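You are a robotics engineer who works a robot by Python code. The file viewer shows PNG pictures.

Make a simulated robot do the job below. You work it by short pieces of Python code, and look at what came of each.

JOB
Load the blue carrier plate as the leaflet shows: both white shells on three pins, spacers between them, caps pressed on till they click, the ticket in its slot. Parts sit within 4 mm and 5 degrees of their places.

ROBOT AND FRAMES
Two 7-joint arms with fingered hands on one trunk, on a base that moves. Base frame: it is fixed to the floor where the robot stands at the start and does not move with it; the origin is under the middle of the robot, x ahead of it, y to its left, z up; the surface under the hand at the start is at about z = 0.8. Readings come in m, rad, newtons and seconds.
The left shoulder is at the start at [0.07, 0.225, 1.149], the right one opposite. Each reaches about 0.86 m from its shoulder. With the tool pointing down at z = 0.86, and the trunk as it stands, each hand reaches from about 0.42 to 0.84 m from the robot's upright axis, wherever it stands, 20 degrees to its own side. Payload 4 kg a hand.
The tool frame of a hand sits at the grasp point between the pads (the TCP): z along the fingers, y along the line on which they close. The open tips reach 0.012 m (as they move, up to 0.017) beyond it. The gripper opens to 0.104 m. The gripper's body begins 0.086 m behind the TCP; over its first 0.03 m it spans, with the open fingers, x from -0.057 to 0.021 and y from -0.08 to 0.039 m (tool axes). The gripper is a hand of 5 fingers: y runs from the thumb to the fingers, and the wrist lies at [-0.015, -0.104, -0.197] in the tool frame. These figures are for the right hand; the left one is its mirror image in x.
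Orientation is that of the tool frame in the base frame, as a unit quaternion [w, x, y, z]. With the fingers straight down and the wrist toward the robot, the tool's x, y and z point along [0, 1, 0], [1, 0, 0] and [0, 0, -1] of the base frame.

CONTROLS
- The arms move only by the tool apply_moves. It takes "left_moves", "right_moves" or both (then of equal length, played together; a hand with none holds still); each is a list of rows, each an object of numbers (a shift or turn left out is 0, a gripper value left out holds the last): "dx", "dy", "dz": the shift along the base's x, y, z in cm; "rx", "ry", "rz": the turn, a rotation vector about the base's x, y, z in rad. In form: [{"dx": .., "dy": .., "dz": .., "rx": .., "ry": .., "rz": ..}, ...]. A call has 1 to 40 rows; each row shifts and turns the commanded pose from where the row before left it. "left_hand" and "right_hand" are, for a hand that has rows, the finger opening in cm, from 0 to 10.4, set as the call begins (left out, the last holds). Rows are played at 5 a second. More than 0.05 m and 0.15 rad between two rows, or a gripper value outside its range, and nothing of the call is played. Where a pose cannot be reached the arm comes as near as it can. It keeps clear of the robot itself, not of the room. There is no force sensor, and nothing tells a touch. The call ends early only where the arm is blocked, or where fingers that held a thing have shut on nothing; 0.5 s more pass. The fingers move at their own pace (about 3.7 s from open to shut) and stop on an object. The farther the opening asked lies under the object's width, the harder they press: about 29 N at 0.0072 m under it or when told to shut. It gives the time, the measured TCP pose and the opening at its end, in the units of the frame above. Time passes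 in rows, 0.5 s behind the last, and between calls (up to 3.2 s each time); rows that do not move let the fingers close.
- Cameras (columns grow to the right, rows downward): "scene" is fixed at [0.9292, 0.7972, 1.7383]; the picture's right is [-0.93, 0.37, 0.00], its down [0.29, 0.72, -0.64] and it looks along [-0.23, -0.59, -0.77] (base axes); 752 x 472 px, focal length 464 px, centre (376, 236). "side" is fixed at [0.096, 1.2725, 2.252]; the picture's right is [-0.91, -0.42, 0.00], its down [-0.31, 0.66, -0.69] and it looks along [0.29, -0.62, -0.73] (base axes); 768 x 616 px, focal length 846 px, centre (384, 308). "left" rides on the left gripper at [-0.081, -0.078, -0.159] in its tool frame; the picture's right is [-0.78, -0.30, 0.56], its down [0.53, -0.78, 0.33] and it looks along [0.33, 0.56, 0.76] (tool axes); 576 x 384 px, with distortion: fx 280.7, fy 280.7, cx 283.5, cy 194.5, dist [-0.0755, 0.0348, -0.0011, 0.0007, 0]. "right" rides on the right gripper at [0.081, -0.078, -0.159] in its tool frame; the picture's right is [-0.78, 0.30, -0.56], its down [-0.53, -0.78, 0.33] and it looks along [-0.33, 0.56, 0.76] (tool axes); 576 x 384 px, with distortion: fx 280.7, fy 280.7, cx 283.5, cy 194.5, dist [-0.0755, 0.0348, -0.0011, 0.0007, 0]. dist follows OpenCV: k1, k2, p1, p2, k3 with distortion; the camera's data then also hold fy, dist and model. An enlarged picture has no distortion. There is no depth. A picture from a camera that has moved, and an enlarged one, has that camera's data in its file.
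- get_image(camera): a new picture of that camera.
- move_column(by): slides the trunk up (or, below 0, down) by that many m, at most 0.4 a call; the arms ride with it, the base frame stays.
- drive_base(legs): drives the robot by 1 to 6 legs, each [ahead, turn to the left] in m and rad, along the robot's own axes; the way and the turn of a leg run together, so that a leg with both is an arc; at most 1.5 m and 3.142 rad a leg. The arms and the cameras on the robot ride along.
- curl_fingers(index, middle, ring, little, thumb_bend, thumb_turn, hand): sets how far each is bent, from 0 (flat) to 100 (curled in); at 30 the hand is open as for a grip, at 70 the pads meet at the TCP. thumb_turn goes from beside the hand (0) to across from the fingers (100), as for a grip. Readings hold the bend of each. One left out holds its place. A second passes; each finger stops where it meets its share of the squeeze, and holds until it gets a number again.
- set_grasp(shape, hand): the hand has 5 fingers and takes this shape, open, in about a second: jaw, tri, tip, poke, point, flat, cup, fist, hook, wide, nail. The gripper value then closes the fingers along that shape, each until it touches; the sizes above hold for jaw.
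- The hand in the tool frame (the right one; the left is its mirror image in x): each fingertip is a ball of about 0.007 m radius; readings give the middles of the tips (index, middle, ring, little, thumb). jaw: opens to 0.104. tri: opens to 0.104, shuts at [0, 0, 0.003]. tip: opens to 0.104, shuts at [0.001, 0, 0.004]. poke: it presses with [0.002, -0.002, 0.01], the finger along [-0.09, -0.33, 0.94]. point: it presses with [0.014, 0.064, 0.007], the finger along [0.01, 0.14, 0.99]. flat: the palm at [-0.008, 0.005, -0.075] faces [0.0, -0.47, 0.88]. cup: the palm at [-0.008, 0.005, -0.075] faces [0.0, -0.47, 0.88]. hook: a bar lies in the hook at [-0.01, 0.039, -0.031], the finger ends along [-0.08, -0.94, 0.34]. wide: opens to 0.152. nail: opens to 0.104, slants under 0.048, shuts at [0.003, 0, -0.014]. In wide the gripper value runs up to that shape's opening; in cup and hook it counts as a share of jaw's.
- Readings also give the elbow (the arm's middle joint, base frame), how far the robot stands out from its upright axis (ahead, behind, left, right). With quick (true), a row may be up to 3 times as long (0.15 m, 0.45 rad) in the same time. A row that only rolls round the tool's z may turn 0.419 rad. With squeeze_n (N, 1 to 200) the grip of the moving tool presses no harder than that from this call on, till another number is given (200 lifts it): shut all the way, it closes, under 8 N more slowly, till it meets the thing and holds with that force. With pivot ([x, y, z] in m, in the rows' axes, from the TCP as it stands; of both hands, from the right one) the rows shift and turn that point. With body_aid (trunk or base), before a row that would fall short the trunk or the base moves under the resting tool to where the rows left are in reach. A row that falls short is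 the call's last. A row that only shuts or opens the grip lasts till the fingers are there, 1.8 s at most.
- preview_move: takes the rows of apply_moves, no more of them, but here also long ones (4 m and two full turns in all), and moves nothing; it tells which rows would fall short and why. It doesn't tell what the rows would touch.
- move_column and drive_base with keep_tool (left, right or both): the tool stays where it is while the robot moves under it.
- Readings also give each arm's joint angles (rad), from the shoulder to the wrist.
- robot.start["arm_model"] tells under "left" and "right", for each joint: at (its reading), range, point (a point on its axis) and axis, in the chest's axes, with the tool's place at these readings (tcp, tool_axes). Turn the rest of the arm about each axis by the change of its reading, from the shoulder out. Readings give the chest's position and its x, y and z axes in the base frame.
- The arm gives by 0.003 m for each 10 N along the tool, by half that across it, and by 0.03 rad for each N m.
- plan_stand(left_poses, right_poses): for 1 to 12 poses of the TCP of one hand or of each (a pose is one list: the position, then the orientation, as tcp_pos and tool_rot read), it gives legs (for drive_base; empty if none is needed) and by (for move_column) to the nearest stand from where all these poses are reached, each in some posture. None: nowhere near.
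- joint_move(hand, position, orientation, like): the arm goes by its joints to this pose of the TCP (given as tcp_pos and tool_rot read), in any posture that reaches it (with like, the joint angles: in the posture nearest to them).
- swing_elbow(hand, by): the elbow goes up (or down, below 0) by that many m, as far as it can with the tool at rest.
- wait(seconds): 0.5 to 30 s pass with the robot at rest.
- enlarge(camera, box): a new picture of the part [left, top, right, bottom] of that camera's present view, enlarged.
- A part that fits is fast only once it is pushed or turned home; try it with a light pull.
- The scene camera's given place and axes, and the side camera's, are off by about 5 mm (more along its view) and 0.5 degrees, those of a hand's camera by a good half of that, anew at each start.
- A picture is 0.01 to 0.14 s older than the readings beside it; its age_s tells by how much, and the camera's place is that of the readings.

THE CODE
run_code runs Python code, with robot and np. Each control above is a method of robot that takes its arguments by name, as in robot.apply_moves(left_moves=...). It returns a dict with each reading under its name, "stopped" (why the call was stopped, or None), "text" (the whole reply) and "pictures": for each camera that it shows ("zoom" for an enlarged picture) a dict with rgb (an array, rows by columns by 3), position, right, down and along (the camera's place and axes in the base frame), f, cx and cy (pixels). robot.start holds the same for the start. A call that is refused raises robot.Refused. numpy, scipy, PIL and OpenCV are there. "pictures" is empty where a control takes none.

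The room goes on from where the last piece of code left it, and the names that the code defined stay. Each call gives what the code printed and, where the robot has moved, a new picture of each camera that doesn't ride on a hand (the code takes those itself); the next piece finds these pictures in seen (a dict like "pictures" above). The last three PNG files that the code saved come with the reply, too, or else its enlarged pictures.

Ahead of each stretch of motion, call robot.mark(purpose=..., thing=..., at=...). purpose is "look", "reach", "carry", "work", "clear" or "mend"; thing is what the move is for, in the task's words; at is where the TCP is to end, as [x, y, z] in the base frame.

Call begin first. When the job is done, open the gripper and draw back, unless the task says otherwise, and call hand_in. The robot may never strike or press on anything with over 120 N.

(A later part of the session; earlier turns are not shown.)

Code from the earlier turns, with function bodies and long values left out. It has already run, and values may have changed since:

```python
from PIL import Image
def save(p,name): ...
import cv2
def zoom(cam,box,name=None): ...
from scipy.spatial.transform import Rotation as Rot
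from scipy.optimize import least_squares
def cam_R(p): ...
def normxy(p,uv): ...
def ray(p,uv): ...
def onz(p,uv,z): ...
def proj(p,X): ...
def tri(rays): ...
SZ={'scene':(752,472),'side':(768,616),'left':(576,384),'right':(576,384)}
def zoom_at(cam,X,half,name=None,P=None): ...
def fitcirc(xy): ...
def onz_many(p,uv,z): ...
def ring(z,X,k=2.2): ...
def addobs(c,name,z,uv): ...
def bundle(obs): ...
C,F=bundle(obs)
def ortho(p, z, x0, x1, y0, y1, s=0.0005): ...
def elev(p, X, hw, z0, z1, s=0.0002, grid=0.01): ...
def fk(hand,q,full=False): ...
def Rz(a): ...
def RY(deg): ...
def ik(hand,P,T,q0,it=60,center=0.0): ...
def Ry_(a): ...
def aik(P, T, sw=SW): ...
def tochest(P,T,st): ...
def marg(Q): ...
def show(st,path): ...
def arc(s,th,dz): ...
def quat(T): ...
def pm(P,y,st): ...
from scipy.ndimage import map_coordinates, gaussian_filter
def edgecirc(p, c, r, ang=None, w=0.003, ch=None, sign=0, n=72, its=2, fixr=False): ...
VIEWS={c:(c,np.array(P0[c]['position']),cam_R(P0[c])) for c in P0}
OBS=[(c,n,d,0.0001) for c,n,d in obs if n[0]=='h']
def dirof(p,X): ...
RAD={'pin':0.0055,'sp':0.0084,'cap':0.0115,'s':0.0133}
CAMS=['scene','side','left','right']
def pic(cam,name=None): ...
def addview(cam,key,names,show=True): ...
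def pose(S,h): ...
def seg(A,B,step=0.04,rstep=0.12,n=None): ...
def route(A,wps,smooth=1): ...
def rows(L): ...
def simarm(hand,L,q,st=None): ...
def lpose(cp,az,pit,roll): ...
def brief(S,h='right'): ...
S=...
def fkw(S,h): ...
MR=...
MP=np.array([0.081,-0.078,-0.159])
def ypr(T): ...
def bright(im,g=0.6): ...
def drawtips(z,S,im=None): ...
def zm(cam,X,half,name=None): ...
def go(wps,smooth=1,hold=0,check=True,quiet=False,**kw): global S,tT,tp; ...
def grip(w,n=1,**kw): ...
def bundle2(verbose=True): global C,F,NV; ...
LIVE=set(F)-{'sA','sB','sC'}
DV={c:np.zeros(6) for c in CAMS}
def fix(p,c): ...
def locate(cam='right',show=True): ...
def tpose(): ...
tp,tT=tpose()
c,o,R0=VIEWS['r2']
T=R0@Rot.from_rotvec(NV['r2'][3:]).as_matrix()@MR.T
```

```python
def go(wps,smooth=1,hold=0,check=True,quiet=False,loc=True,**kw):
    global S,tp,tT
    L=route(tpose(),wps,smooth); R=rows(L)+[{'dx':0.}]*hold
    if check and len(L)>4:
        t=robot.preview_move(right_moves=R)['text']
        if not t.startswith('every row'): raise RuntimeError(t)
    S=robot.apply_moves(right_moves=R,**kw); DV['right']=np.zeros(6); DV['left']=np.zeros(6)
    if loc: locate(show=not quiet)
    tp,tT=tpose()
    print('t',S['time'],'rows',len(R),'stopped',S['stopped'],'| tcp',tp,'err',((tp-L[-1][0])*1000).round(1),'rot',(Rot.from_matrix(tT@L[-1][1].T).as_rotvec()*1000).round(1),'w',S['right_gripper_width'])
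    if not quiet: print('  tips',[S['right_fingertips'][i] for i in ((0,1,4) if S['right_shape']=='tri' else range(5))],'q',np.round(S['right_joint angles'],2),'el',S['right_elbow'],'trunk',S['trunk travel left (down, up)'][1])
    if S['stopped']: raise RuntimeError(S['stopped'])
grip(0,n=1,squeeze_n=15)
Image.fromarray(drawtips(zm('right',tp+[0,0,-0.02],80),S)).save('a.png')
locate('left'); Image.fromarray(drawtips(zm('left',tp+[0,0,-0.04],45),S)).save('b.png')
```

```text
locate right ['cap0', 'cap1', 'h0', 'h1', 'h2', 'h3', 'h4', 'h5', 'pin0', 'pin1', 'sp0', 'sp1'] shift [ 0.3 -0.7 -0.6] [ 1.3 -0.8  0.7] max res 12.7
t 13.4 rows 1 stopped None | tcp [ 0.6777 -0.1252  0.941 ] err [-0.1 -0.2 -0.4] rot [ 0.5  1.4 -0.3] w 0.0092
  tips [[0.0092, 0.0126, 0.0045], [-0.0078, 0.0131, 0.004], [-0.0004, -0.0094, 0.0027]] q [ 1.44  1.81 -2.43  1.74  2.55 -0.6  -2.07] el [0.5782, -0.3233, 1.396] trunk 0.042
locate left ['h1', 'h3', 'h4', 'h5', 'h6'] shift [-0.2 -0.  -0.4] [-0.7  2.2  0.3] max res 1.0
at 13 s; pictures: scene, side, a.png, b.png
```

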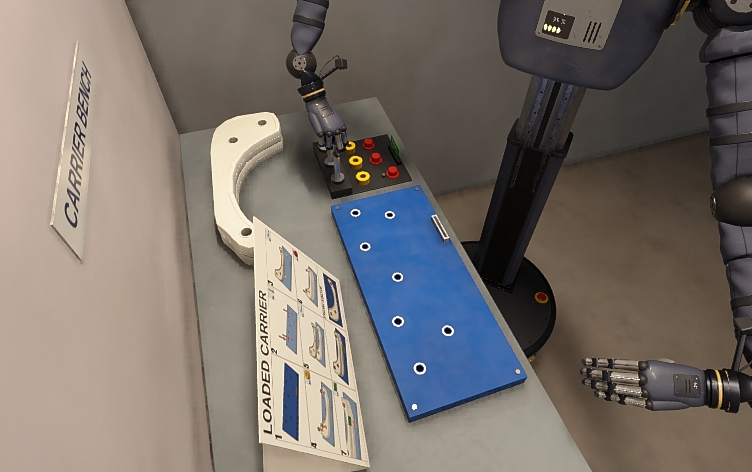

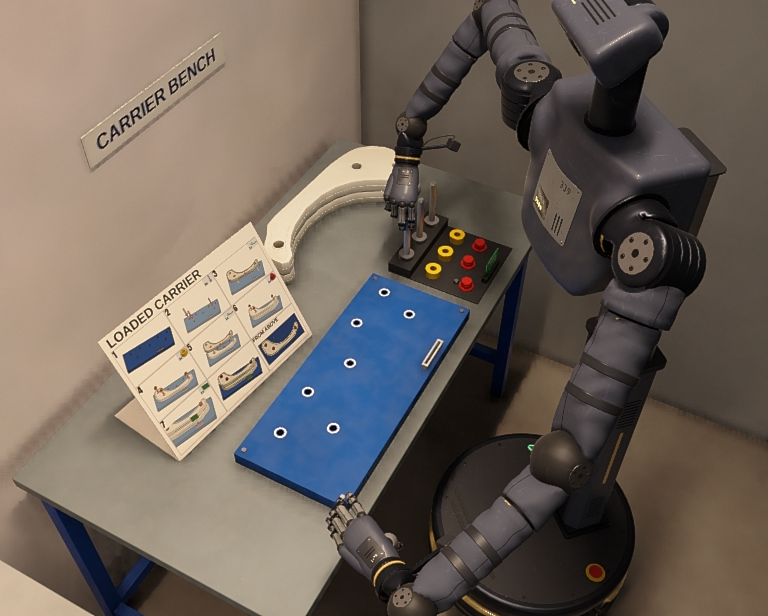

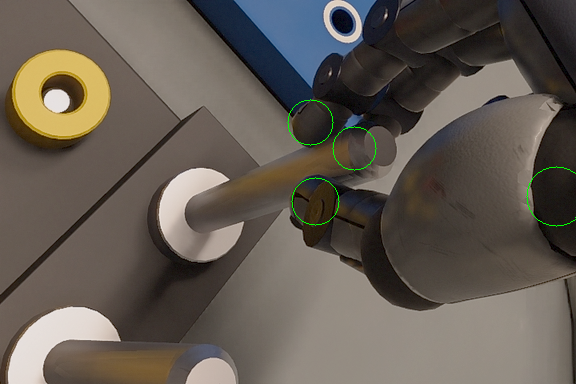

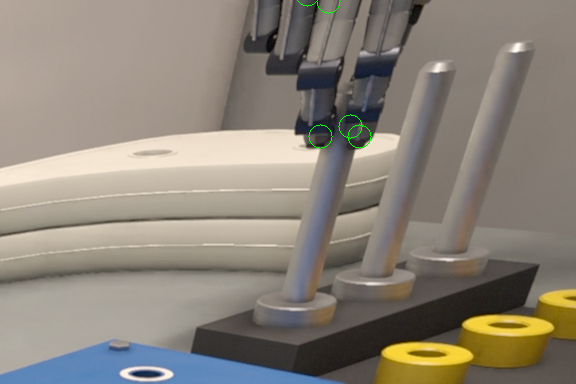

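```python
LIVE.discard('pin0'); G0=tp.copy()
robot.mark(purpose='carry',thing='first pin',at=[0.698,0.463,0.942])
go([(tp+[0,0,0.03],tT,0.01),(tp+[0,0,0.05],tT,0.02)],smooth=0)
Image.fromarray(bright(zm('right',tp+[0,0,-0.02],80)['rgb'])).save('a.png')
locate('left'); zL=zm('left',tp+[0,0,-0.06],45); Image.fromarray(bright(zL['rgb'])).save('b.png')
```

```text
locate right ['cap0', 'cap1', 'h0', 'h1', 'h2', 'h3', 'h4', 'h5', 'h6', 'pin1', 'sp0', 'sp1', 'sp2'] shift [0.3 0.9 0.5] [ 0.3  0.  -0.2] max res 0.8
t 14.8 rows 4 stopped None | tcp [ 0.6742 -0.1259  0.9922] err [-3.5 -0.7  1.2] rot [-0.9 -0.9 -0.4] w 0.0098
  tips [[0.0093, 0.0107, 0.0035], [-0.0093, 0.0121, 0.0033], [0.0004, -0.0103, 0.0021]] q [ 1.31  1.94 -2.16  1.87  2.37 -0.69 -1.88] el [0.5443, -0.3415, 1.4224] trunk 0.042
locate left ['h2', 'h3', 'h4', 'h5', 'h6'] shift [-0.4  0.1 -0.4] [-0.4  2.3  0.6] max res 0.8
at 15 s; pictures: scene, side, a.png, b.png
```

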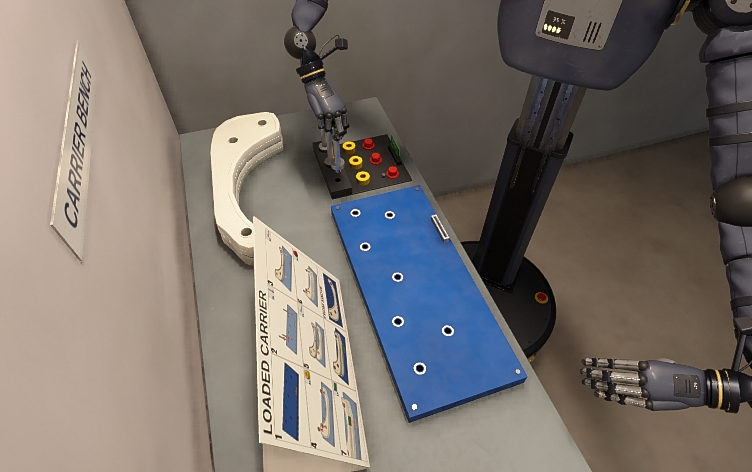

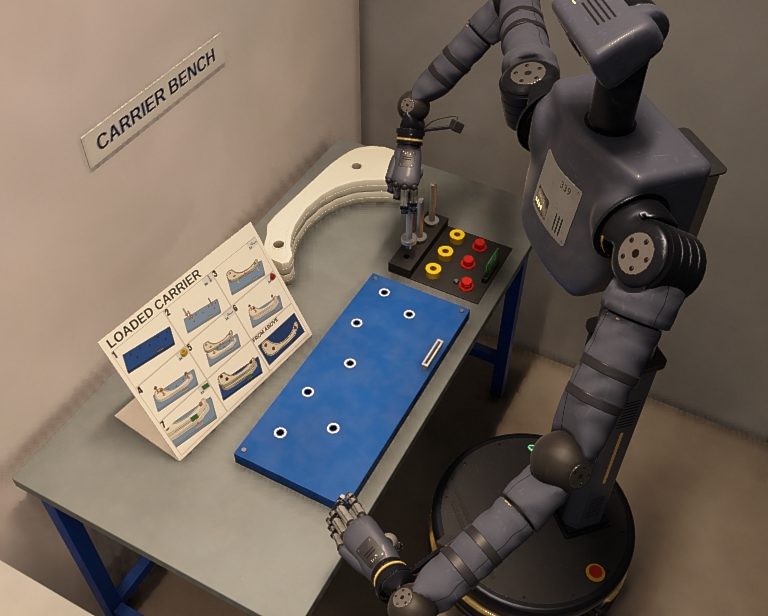

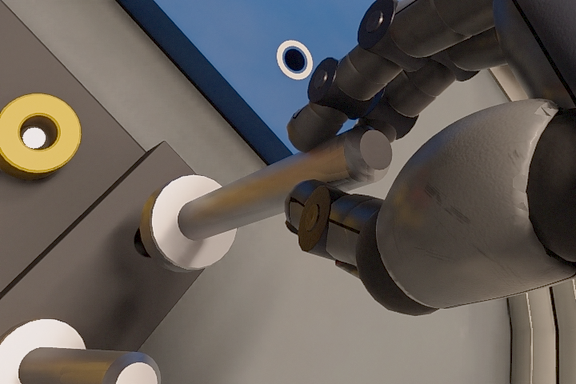

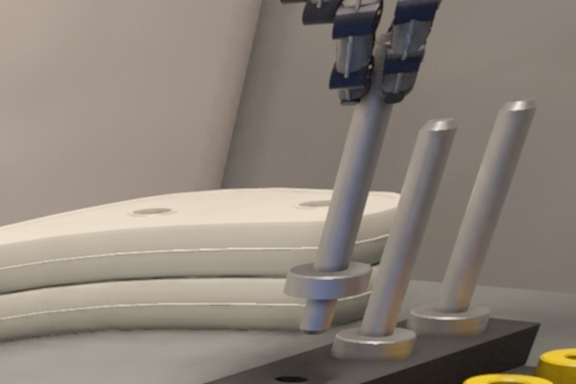

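```python
def axes_of(v):
    a=np.array([v[3],v[4],1.]); a/=np.linalg.norm(a); return a
def model_pts(M,v,cp):
    a=axes_of(v); o=v[:3]; P=[];Tn=[]
    w=cp-o; w=w-a*(w@a); D=np.linalg.norm(w); e1=w/D; e2=np.cross(a,e1)
    for kind,r,z0,z1,n in M:
        if kind=='c':   # circle at z0, arc +-z1 deg about the side facing the camera
            for t in np.radians(np.linspace(-z1,z1,n)):
                P.append(o+a*z0+r*(np.cos(t)*e1+np.sin(t)*e2)); Tn.append(-np.sin(t)*e1+np.cos(t)*e2)
        else:
            t=np.arccos(min(r/D,1))
            for s in(-1,1):
                for z in np.linspace(z0,z1,n): P.append(o+a*z+r*(np.cos(t)*e1+s*np.sin(t)*e2)); Tn.append(a)
    return np.array(P),np.array(Tn)
def fitmodel(views,v0,ws=(0.003,0.0015,0.0008),prior=(0.005,0.005,0.005,0.05,0.05),name=None,mp=model_pts):
    v=np.array(v0,float); v0=v.copy(); ims=[gaussian_filter(bright(z['rgb']).astype(float),(1,1,0)) for z,M in views]
    for w in ws:
        dat=[]
        for (z,M),im in zip(views,ims):
            P,Tn=mp(M,v,z['position']); u=proj(z,P); t=proj(z,P+Tn*1e-4)-u; t/=np.linalg.norm(t,axis=1)[:,None]; nr=np.c_[-t[:,1],t[:,0]]
            sc=z['f']/((P-z['position'])@z['along']); ss=np.linspace(-1,1,41)[None,:]*(w*sc)[:,None]
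            U=u[:,None,:]+ss[...,None]*nr[:,None,:]
            val=np.stack([map_coordinates(im[...,k],[U[...,1],U[...,0]],order=1,mode='nearest') for k in range(3)],-1)
            g=np.linalg.norm(np.gradient(val,axis=1),axis=-1)/(w*sc/20)[:,None]; k=g.argmax(1); i=np.arange(len(k))
            ok=(g[i,k]>2.5)&(k>0)&(k<40)&(u[:,0]>2)&(u[:,1]>2)&(u[:,0]<im.shape[1]-2)&(u[:,1]<im.shape[0]-2)
            dat.append((U[i,k],nr,sc,ok))
        def res(x):
            r=[(((proj(z,mp(M,x,z['position'])[0])-d[0])*d[1]).sum(1)/d[2])[d[3]]/(w/5) for (z,M),d in zip(views,dat)]
            return np.r_[np.concatenate(r),(x-v0)/prior]
        s=least_squares(res,v,loss='cauchy',x_scale=np.array(prior)); v=s.x
    out=[];j=0;stat=[]
    for (z,M),d in zip(views,dat):
        n=d[3].sum(); stat.append((int(n),round(float(np.median(np.abs(s.fun[j:j+n]))*w/5*1000),2) if n else None)); j+=n
        im=bright(z['rgb'])
        for p in proj(z,mp(M,v,z['position'])[0]): cv2.circle(im,(int(round(p[0]*8)),int(round(p[1]*8))),8,(0,255,0),-1,cv2.LINE_AA,3)
        out.append(cv2.resize(im,(int(im.shape[1]*420/im.shape[0]),420)))
    if name:
        W=max(o.shape[1] for o in out); out=[np.pad(o,((0,0),(0,W-o.shape[1]),(0,0))) for o in out]
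        if len(out)%2: out.append(out[0]*0)
        Image.fromarray(np.vstack([np.hstack(out[i:i+2]) for i in range(0,len(out),2)])).save(name)
    print('fit',v,stat); return v
def zmr(cam,X,rad):
    p=pic(cam); d=(np.array(X)-p['position'])@p['along']; half=int(np.clip(rad*p['f']/d,SZ[cam][1]/12,SZ[cam][1]/2-1))
    return fix(zoom_at(cam,np.array(X,float),half,P=p),cam)
PINH=[('c',0.0185,0.011,150,36),('s',0.008,0.025,0.09,14),('c',0.0055,0.130,180,20),('c',0.0185,0,80,12)]
PINL=[('s',0.0185,0.002,0.009,5),('s',0.008,0.025,0.09,14),('c',0.0185,0,80,12),('s',0.0065,-0.015,-0.008,4)]
def fitpin(v0,name='a.png',cams=('right','left','scene','side'),**kw):
    c=np.array(v0[:3])+[0,0,0.05]
    return fitmodel([(zmr(k,c+[0,0,0.015*(k=='right')],0.06 if k=='right' else 0.085),PINL if k=='left' else PINH) for k in cams],v0,name=name,**kw)
v=fitpin(np.r_[F['pin0']-[0,0,0.13]+tp-G0,0,0])
print('in tool',tT.T@(v[:3]-tp),tT.T@axes_of(v))
v1=fitpin(np.r_[F['pin1']-[0,0,0.13],0,0],name='b.png')
Image.fromarray(elev(zmr('left',v[:3],0.03),v[:3],0.03,v[2]-0.03,v[2]+0.03,0.0001,0.005)).save('c.png')
```

```text
fit [ 0.6748 -0.1253  0.8838 -0.0047  0.0265] [(94, 0.09), (46, 0.24), (89, 0.32), (75, 0.4)]
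in tool [-0.0007  0.0014  0.1084] [-0.0025  0.0176 -0.9998]
fit [ 0.6745 -0.1933  0.8325 -0.     -0.0005] [(88, 0.07), (43, 0.31), (67, 0.3), (80, 0.19)]
at 15 s; pictures: a.png, b.png, c.png
```

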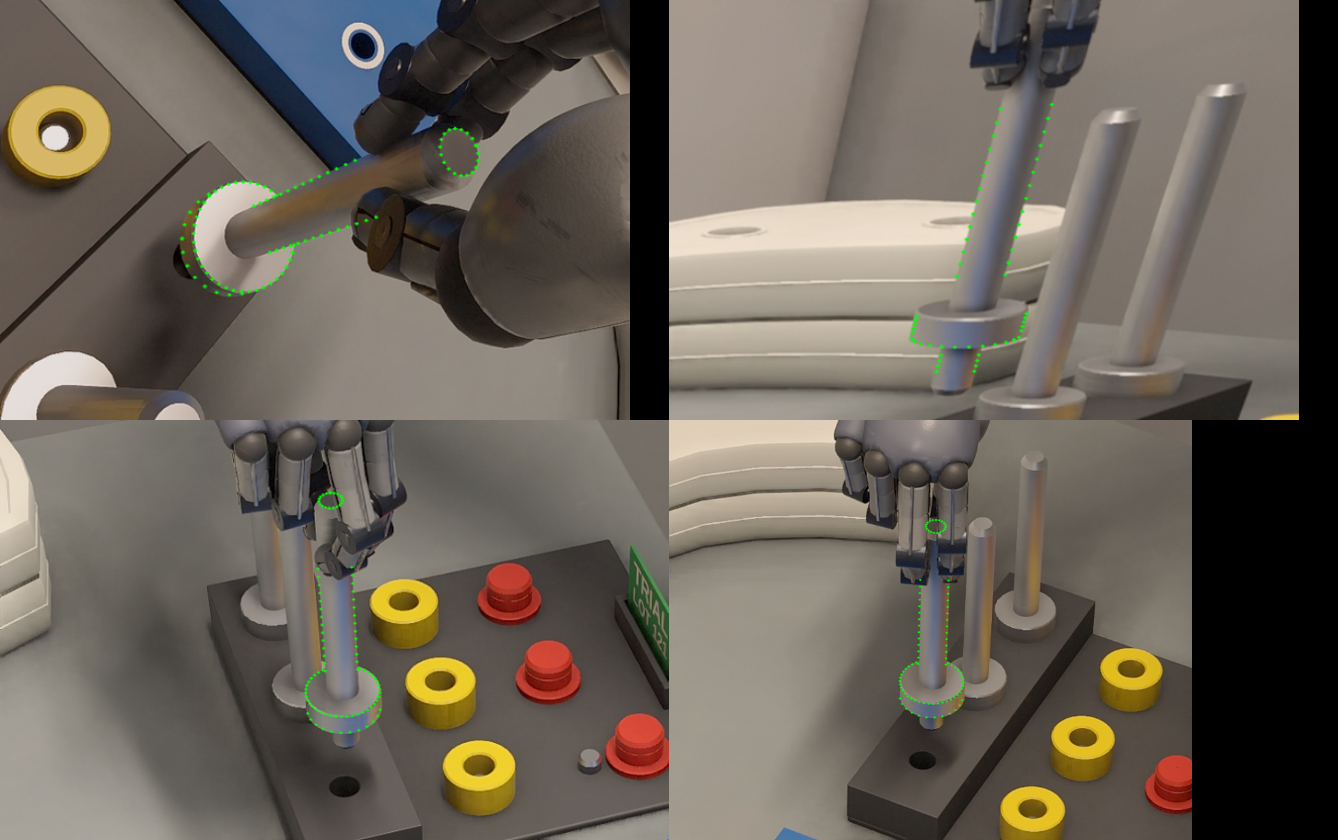

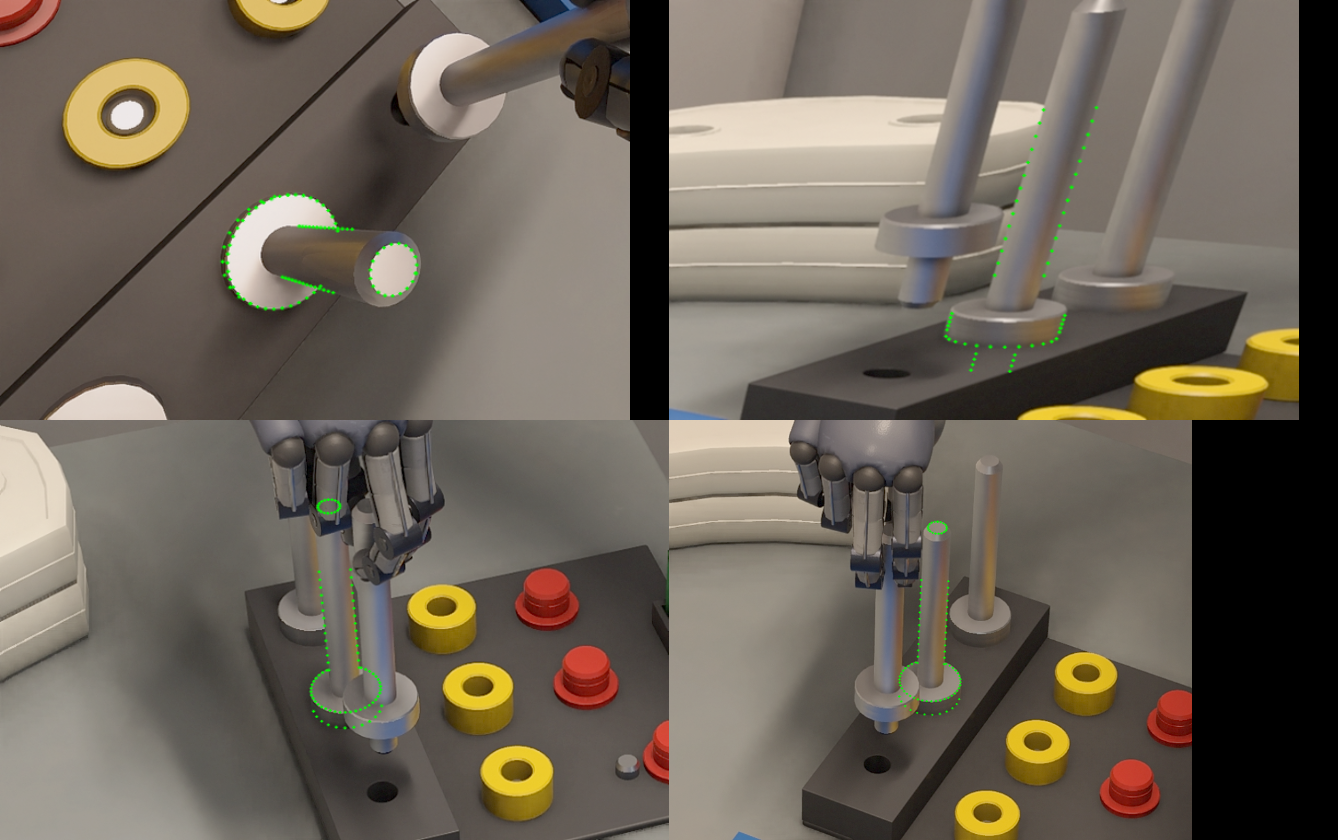

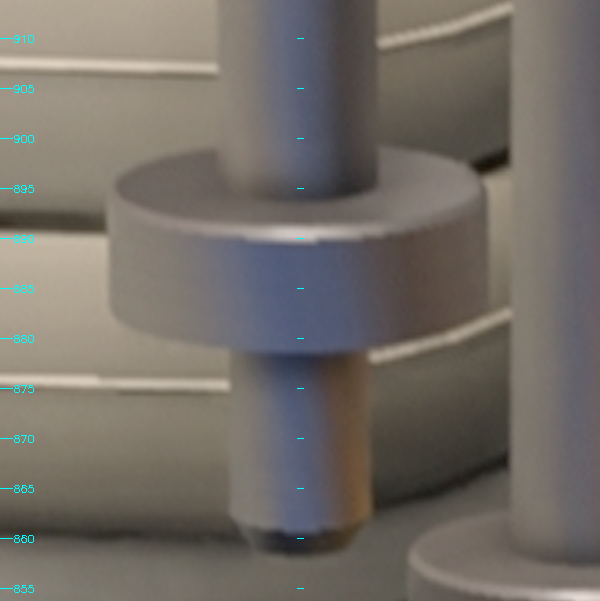

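```python
PINH=[('c',0.0187,0.012,150,36),('s',0.008,0.025,0.09,14),('c',0.0055,0.131,180,20),('c',0.019,0,80,12)]
PINL=[('s',0.019,0.002,0.010,5),('s',0.008,0.025,0.09,14),('c',0.019,0,80,12),('s',0.007,-0.018,-0.009,4)]
v[2]-=0.001
def held(v): return tT.T@(v[:3]-tp),tT.T@axes_of(v)
def pred(hd): a=tT@hd[1]; return np.r_[tp+tT@hd[0],a[:2]/a[2]]
def target(hd,X,yaw):
    T=RY(yaw); a=T@hd[1]; T=Rot.from_rotvec(np.cross(a,[0,0,1.])).as_matrix()@T
    return np.array(X,float)-T@hd[0],T
hd=held(v)
Tg=target(hd,F['h6']+[0,0,0.033],90)
go([(Tg[0]+[0,-0.03,0.022],Tg[1],0.045),(Tg[0],Tg[1],0.015)],smooth=1)
locate('left'); v=fitpin(pred(hd)); print(held(v),hd); print('tip off',(v[:3]-0.024*axes_of(v)-F['h6'])*1000)
```

```text
locate right ['h5'] shift [0.1 2.6 0.3] [0.4 0.4 0.2] max res 0.2
t 18.6 rows 16 stopped None | tcp [0.6969 0.4616 0.9751] err [ 0.2  2.  -0.7] rot [2.  4.1 8.4] w 0.0088
  tips [[0.0093, 0.0107, 0.0035], [-0.0093, 0.0121, 0.0033], [-0.0001, -0.0098, 0.003]] q [ 1.23  0.42 -1.75  1.22  1.34 -0.5   0.04] el [0.7008, 0.0683, 1.2975] trunk 0.042
locate left ['h1', 'h3', 'h4', 'h5', 'h6'] shift [-0.2  0.2 -0.4] [-0.8  2.2  0.2] max res 1.0
fit [0.697  0.4644 0.866  0.0051 0.0052] [(89, 0.17), (55, 0.25), (74, 0.21), (81, 0.14)]
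(array([-0.0003,  0.0007,  0.1092]), array([-0.0036,  0.0248, -0.9997])) (array([-0.0007,  0.0014,  0.1094]), array([-0.0025,  0.0176, -0.9998]))
tip off [-0.8022  1.3764  8.5092]
at 19 s; pictures: scene, side, a.png
```

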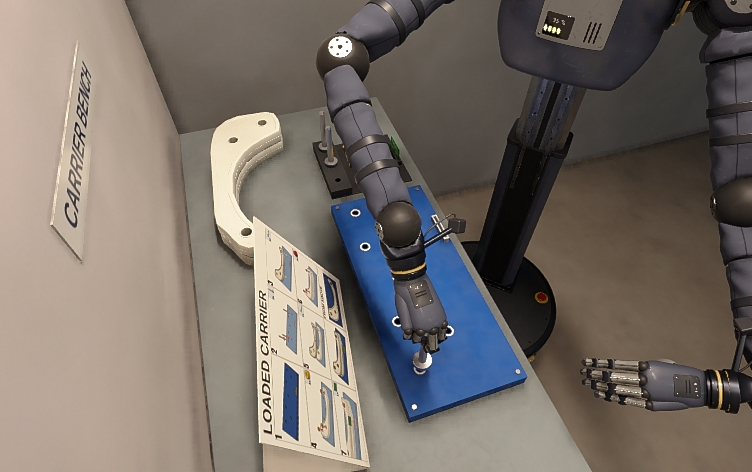

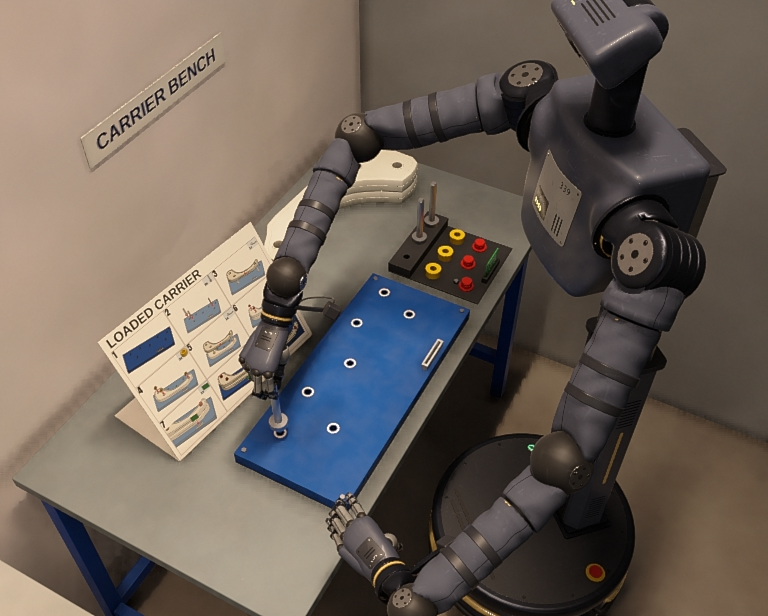

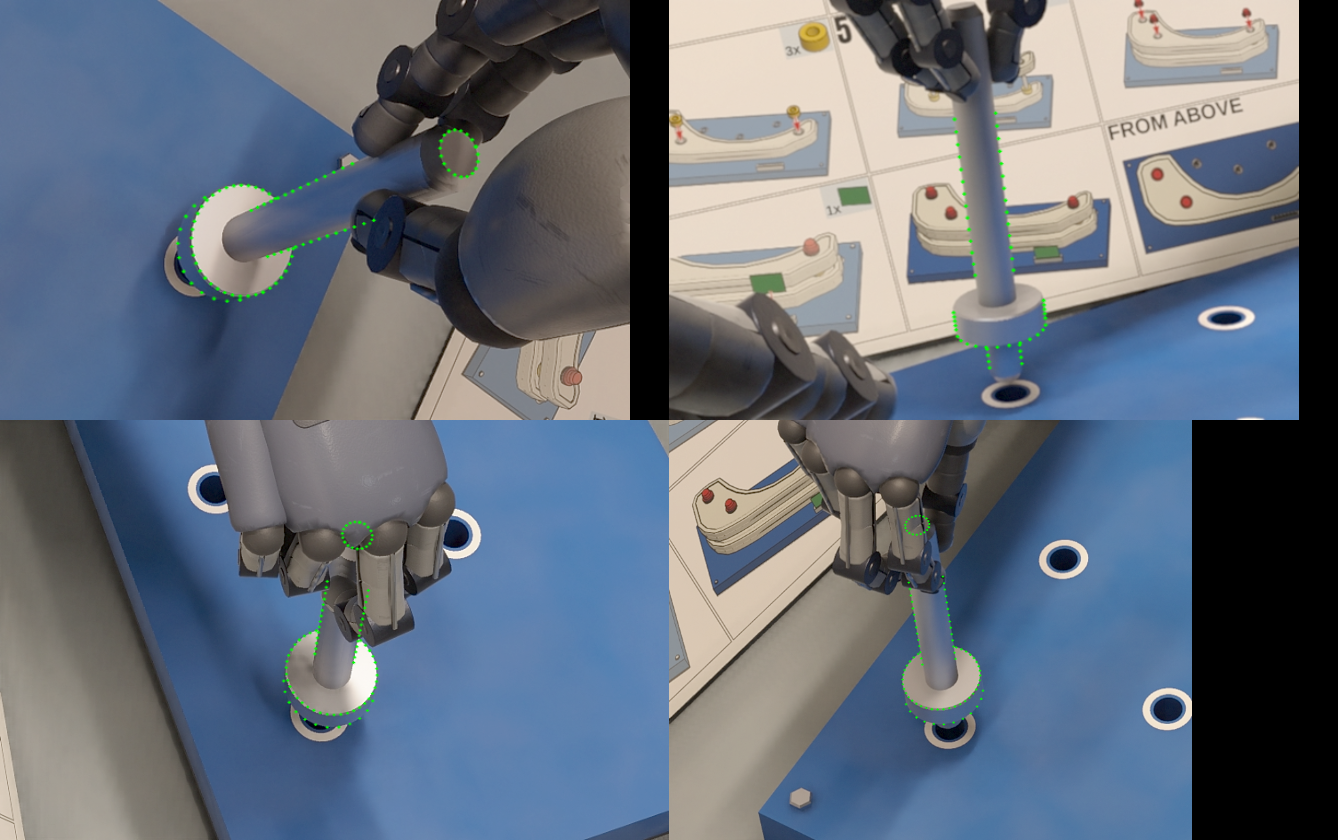

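```python
v3=fitpin(v,cams=('left','scene','side'),name=None); print('tip off',(v3[:3]-0.024*axes_of(v3)-F['h6'])*1000)
hd=held((v+v3)/2); Tg=target(hd,F['h6']+[0,0,0.024],ypr(tT)[0])
go([(Tg[0]+[0,0,0.004],Tg[1]),Tg],smooth=0)
locate('left'); v=fitpin(pred(hd),cams=('left','scene','side')); print(held(v),hd); print('tip off',(v[:3]-0.024*axes_of(v)-F['h6'])*1000)
```

```text
fit [ 0.697   0.4645  0.8664  0.0092 -0.0001] [(56, 0.24), (81, 0.21), (83, 0.13)]
tip off [-0.947   1.6027  8.9634]
locate right ['h5'] shift [0.3 0.5 0. ] [0.1 0.1 0. ] max res 0.1
t 19.4 rows 2 stopped None | tcp [0.6982 0.4589 0.9667] err [ 1.4 -0.9  0.3] rot [ 5.  -2.8 -9. ] w 0.0088
  tips [[0.0093, 0.0107, 0.0035], [-0.0093, 0.0121, 0.0033], [-0.0001, -0.0098, 0.003]] q [ 1.21  0.42 -1.75  1.22  1.29 -0.48  0.08] el [0.7045, 0.0695, 1.2911] trunk 0.042
locate left ['h1', 'h3', 'h4', 'h5'] shift [-0.5  0.  -0.2] [-0.8  2.   0.4] max res 0.9
fit [ 0.6991  0.4626  0.8577 -0.001  -0.0021] [(55, 0.24), (84, 0.21), (79, 0.26)]
(array([0.0001, 0.0008, 0.109 ]), array([-0.0074,  0.025 , -0.9997])) (array([-0.0003,  0.0008,  0.109 ]), array([-0.0056,  0.0221, -0.9997]))
tip off [ 1.3798 -0.2499  0.2884]
at 19 s; pictures: scene, side, a.png
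```

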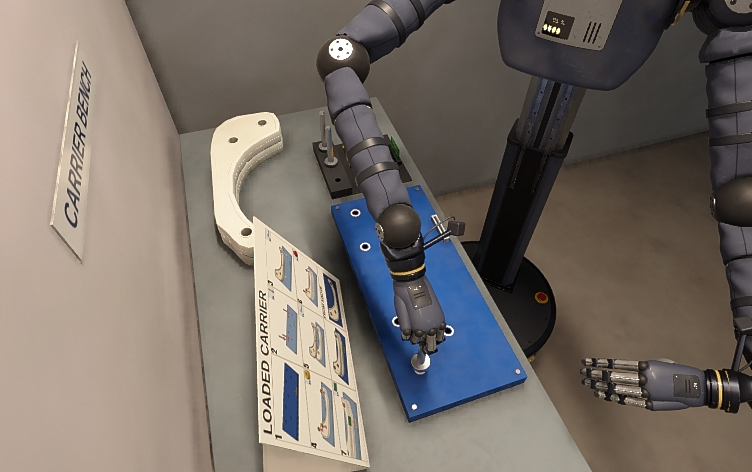

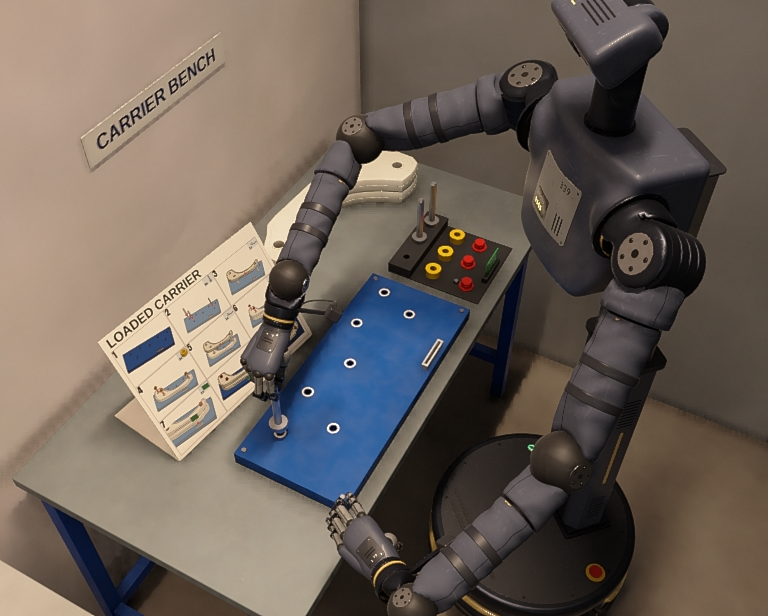

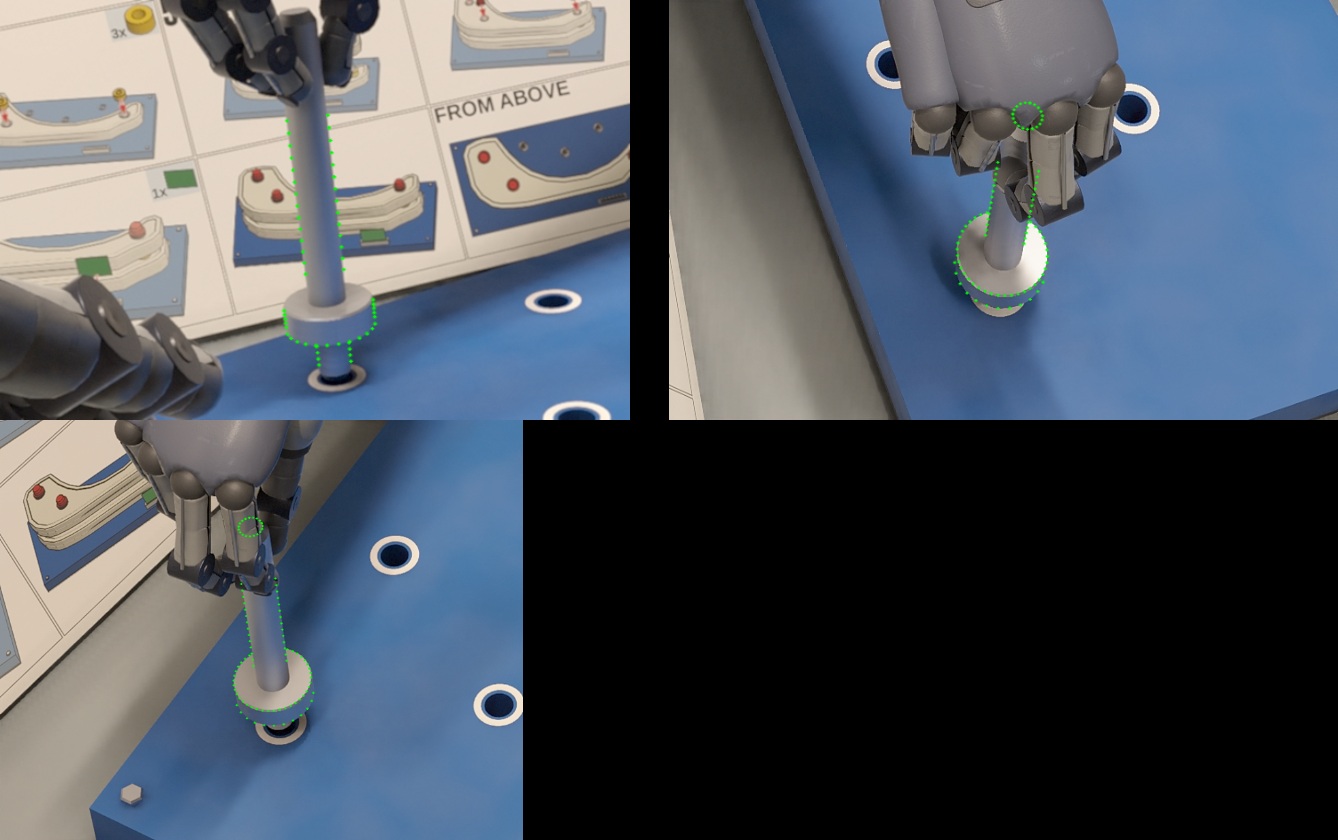

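```python
go([(tp+[-0.001,0.0002,-0.002],tT),(tp+[-0.0012,0.0002,-0.011],tT,0.0045)],smooth=0,quiet=True)
locate('left',False); v=fitpin(pred(hd),cams=('left','scene','side')); print(held(v)); print('off',(v[:3]-F['h6'])*1000)
```

```text
t 20.7 rows 4 stopped None | tcp [0.6966 0.4587 0.9538] err [-0.4 -0.4 -1.9] rot [-2.   0.6 -1.2] w 0.0088
fit [ 0.6975  0.4623  0.8457 -0.0007 -0.0079] [(58, 0.24), (80, 0.24), (83, 0.18)]
(array([0.    , 0.0009, 0.1082]), array([-0.0071,  0.0172, -0.9998]))
off [-0.2181 -0.5973 12.2751]
at 21 s; pictures: scene, side, a.png
```

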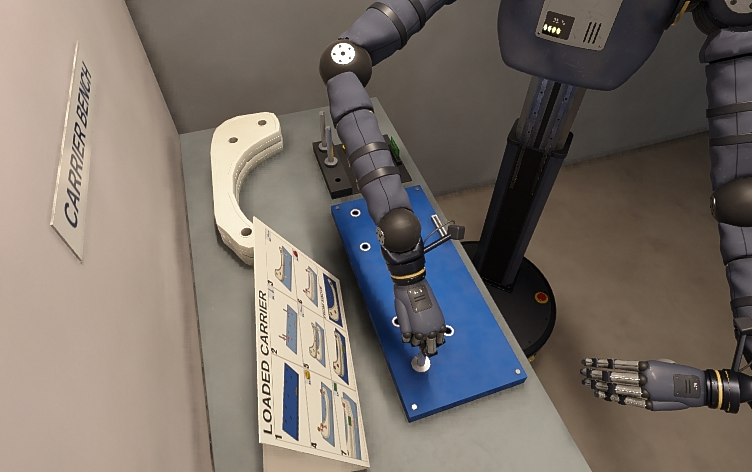

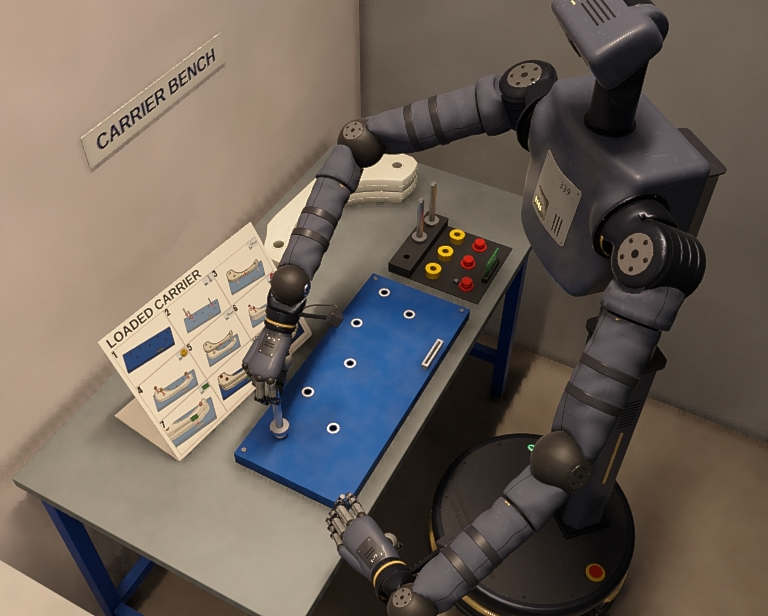

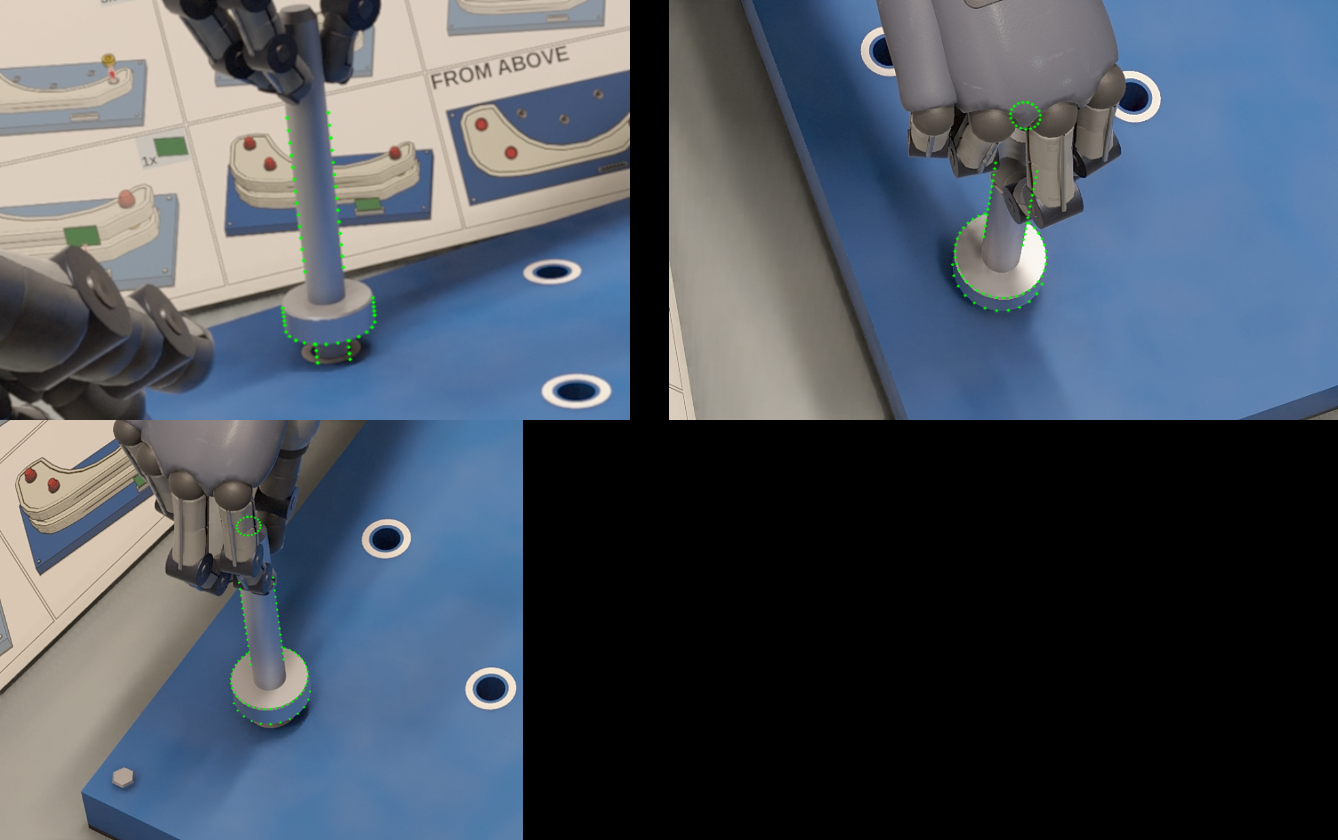

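```python
go([(tp+[0.0002,0.0008,-0.015],tT,0.0055)],smooth=0,quiet=True)
PINL2=PINL[:3]
locate('left',False); v=fitpin(np.r_[F['h6'],0,0],cams=('left','scene','side')); print(held(v)); print('off',(v[:3]-F['h6'])*1000)
```

```text
t 21.7 rows 3 stopped None | tcp [0.6978 0.46   0.9417] err [0.9 0.6 2.8] rot [ 3.  -0.2 -0.5] w 0.0091
fit [ 0.6982  0.4633  0.8327  0.0019 -0.0048] [(43, 0.28), (76, 0.23), (82, 0.17)]
(array([0.0005, 0.0001, 0.109 ]), array([-0.0099,  0.0233, -0.9997]))
off [ 0.4913  0.338  -0.7133]
at 22 s; pictures: scene, side, a.png
```

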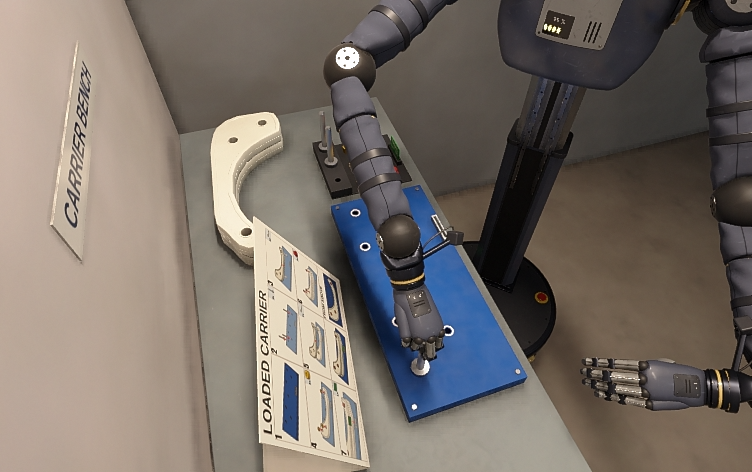

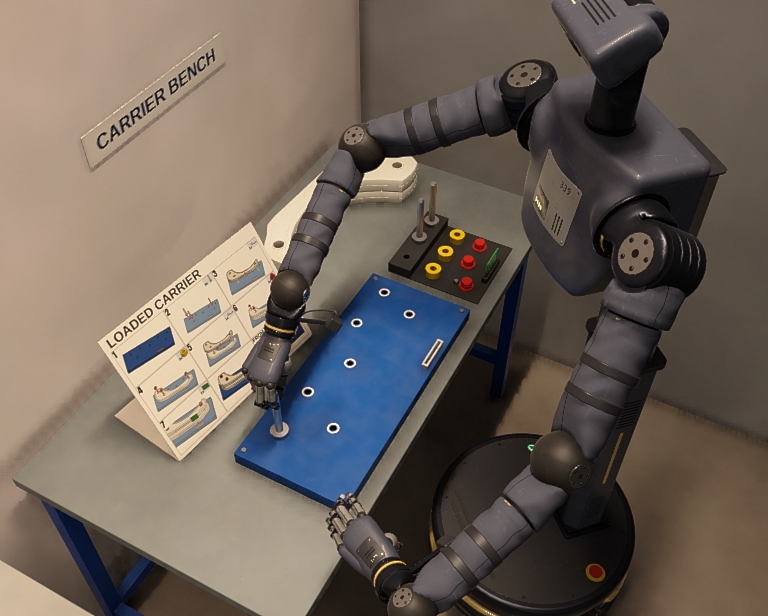

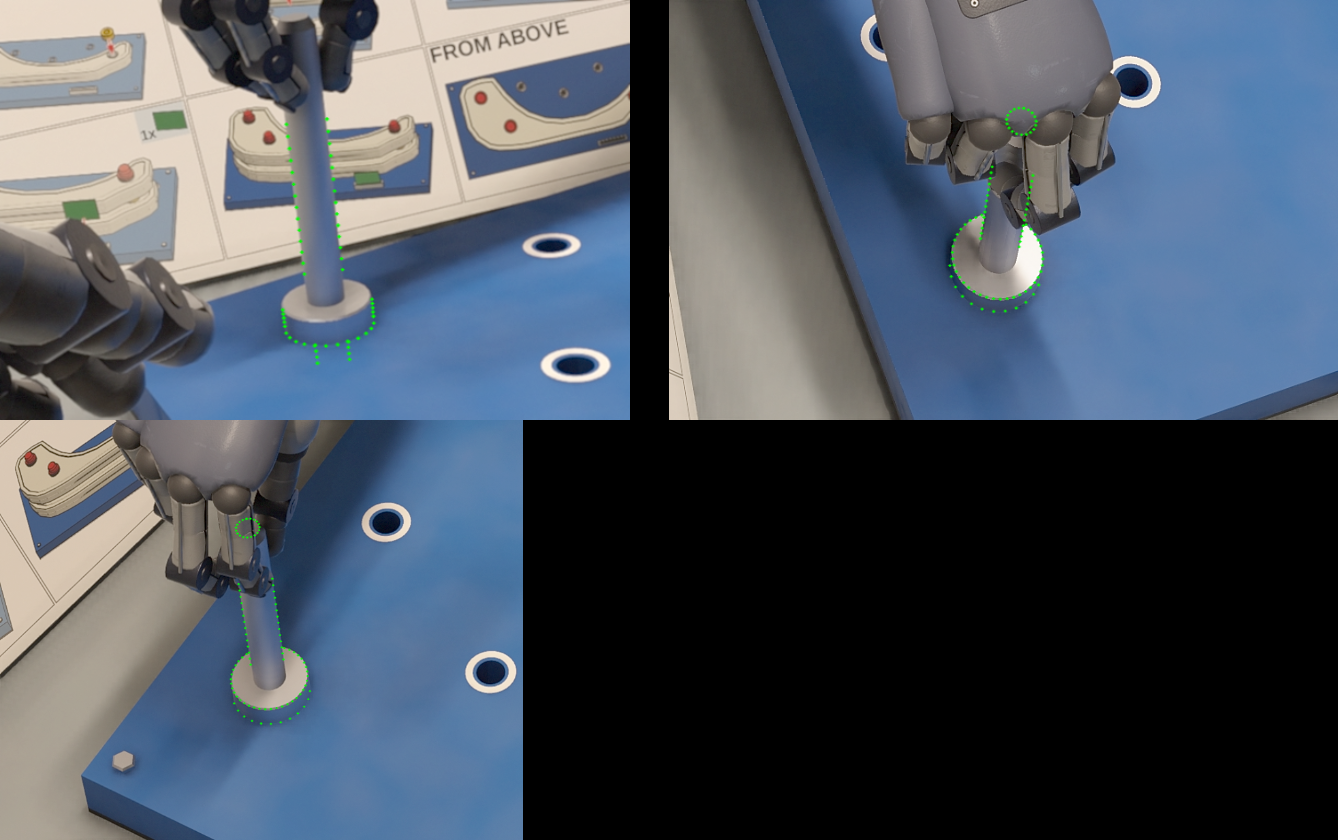

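```python
LIVE.discard('h6')
def release(thing,w,up,z=None):
    robot.mark(purpose='clear',thing=thing,at=[float(x) for x in tp+[0,0,up]])
    go([(tp,tT,1,1,1),(tp+[0,0,up],tT,0.025)],smooth=0,right_hand=w,loc=False,quiet=True,check=False)
release('first pin',3.4,0.05)
X=F['pin1']; robot.mark(purpose='reach',thing='second pin',at=[float(X[0]),float(X[1]),0.94])
go([(np.r_[X[0],X[1]+0.01,1.0],RY(90),0.047),(np.r_[X[:2],0.975],RY(90),0.015)],smooth=1)
v=fitpin(np.r_[F['h6'],0,0],cams=('left','scene','side'),name=None); print('off',(v[:3]-F['h6'])*1000)
pic('right','a.png')
```

```text
t 23.5 rows 3 stopped None | tcp [0.7001 0.4579 0.9894] err [ 2.3 -2.1 -2.3] rot [-1.1 -2.   2.1] w 0.0335
locate right ['cap0', 'cap1', 'cap2', 'h0', 'h1', 'h2', 'h3', 'pin1', 'pin2', 'sp0', 'sp1', 'sp2'] shift [-0.5 -0.7  0.1] [1.9 1.  1.2] max res 0.8
t 27.1 rows 16 stopped None | tcp [ 0.6738 -0.1936  0.975 ] err [-0.8 -0.3  0. ] rot [0.8 2.3 0.7] w 0.0333
  tips [[0.0078, 0.0239, 0.0039], [-0.0083, 0.0241, 0.0038], [-0.0004, -0.0246, 0.0031]] q [ 1.57  2.15 -2.35  1.74  2.34 -0.77 -1.86] el [0.4779, -0.3663, 1.3908] trunk 0.042
fit [ 0.6981  0.4627  0.8324 -0.0004  0.0019] [(19, 0.51), (93, 0.16), (94, 0.12)]
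off [ 0.4328 -0.2197 -1.0278]
at 27 s; pictures: scene, side, a.png
```

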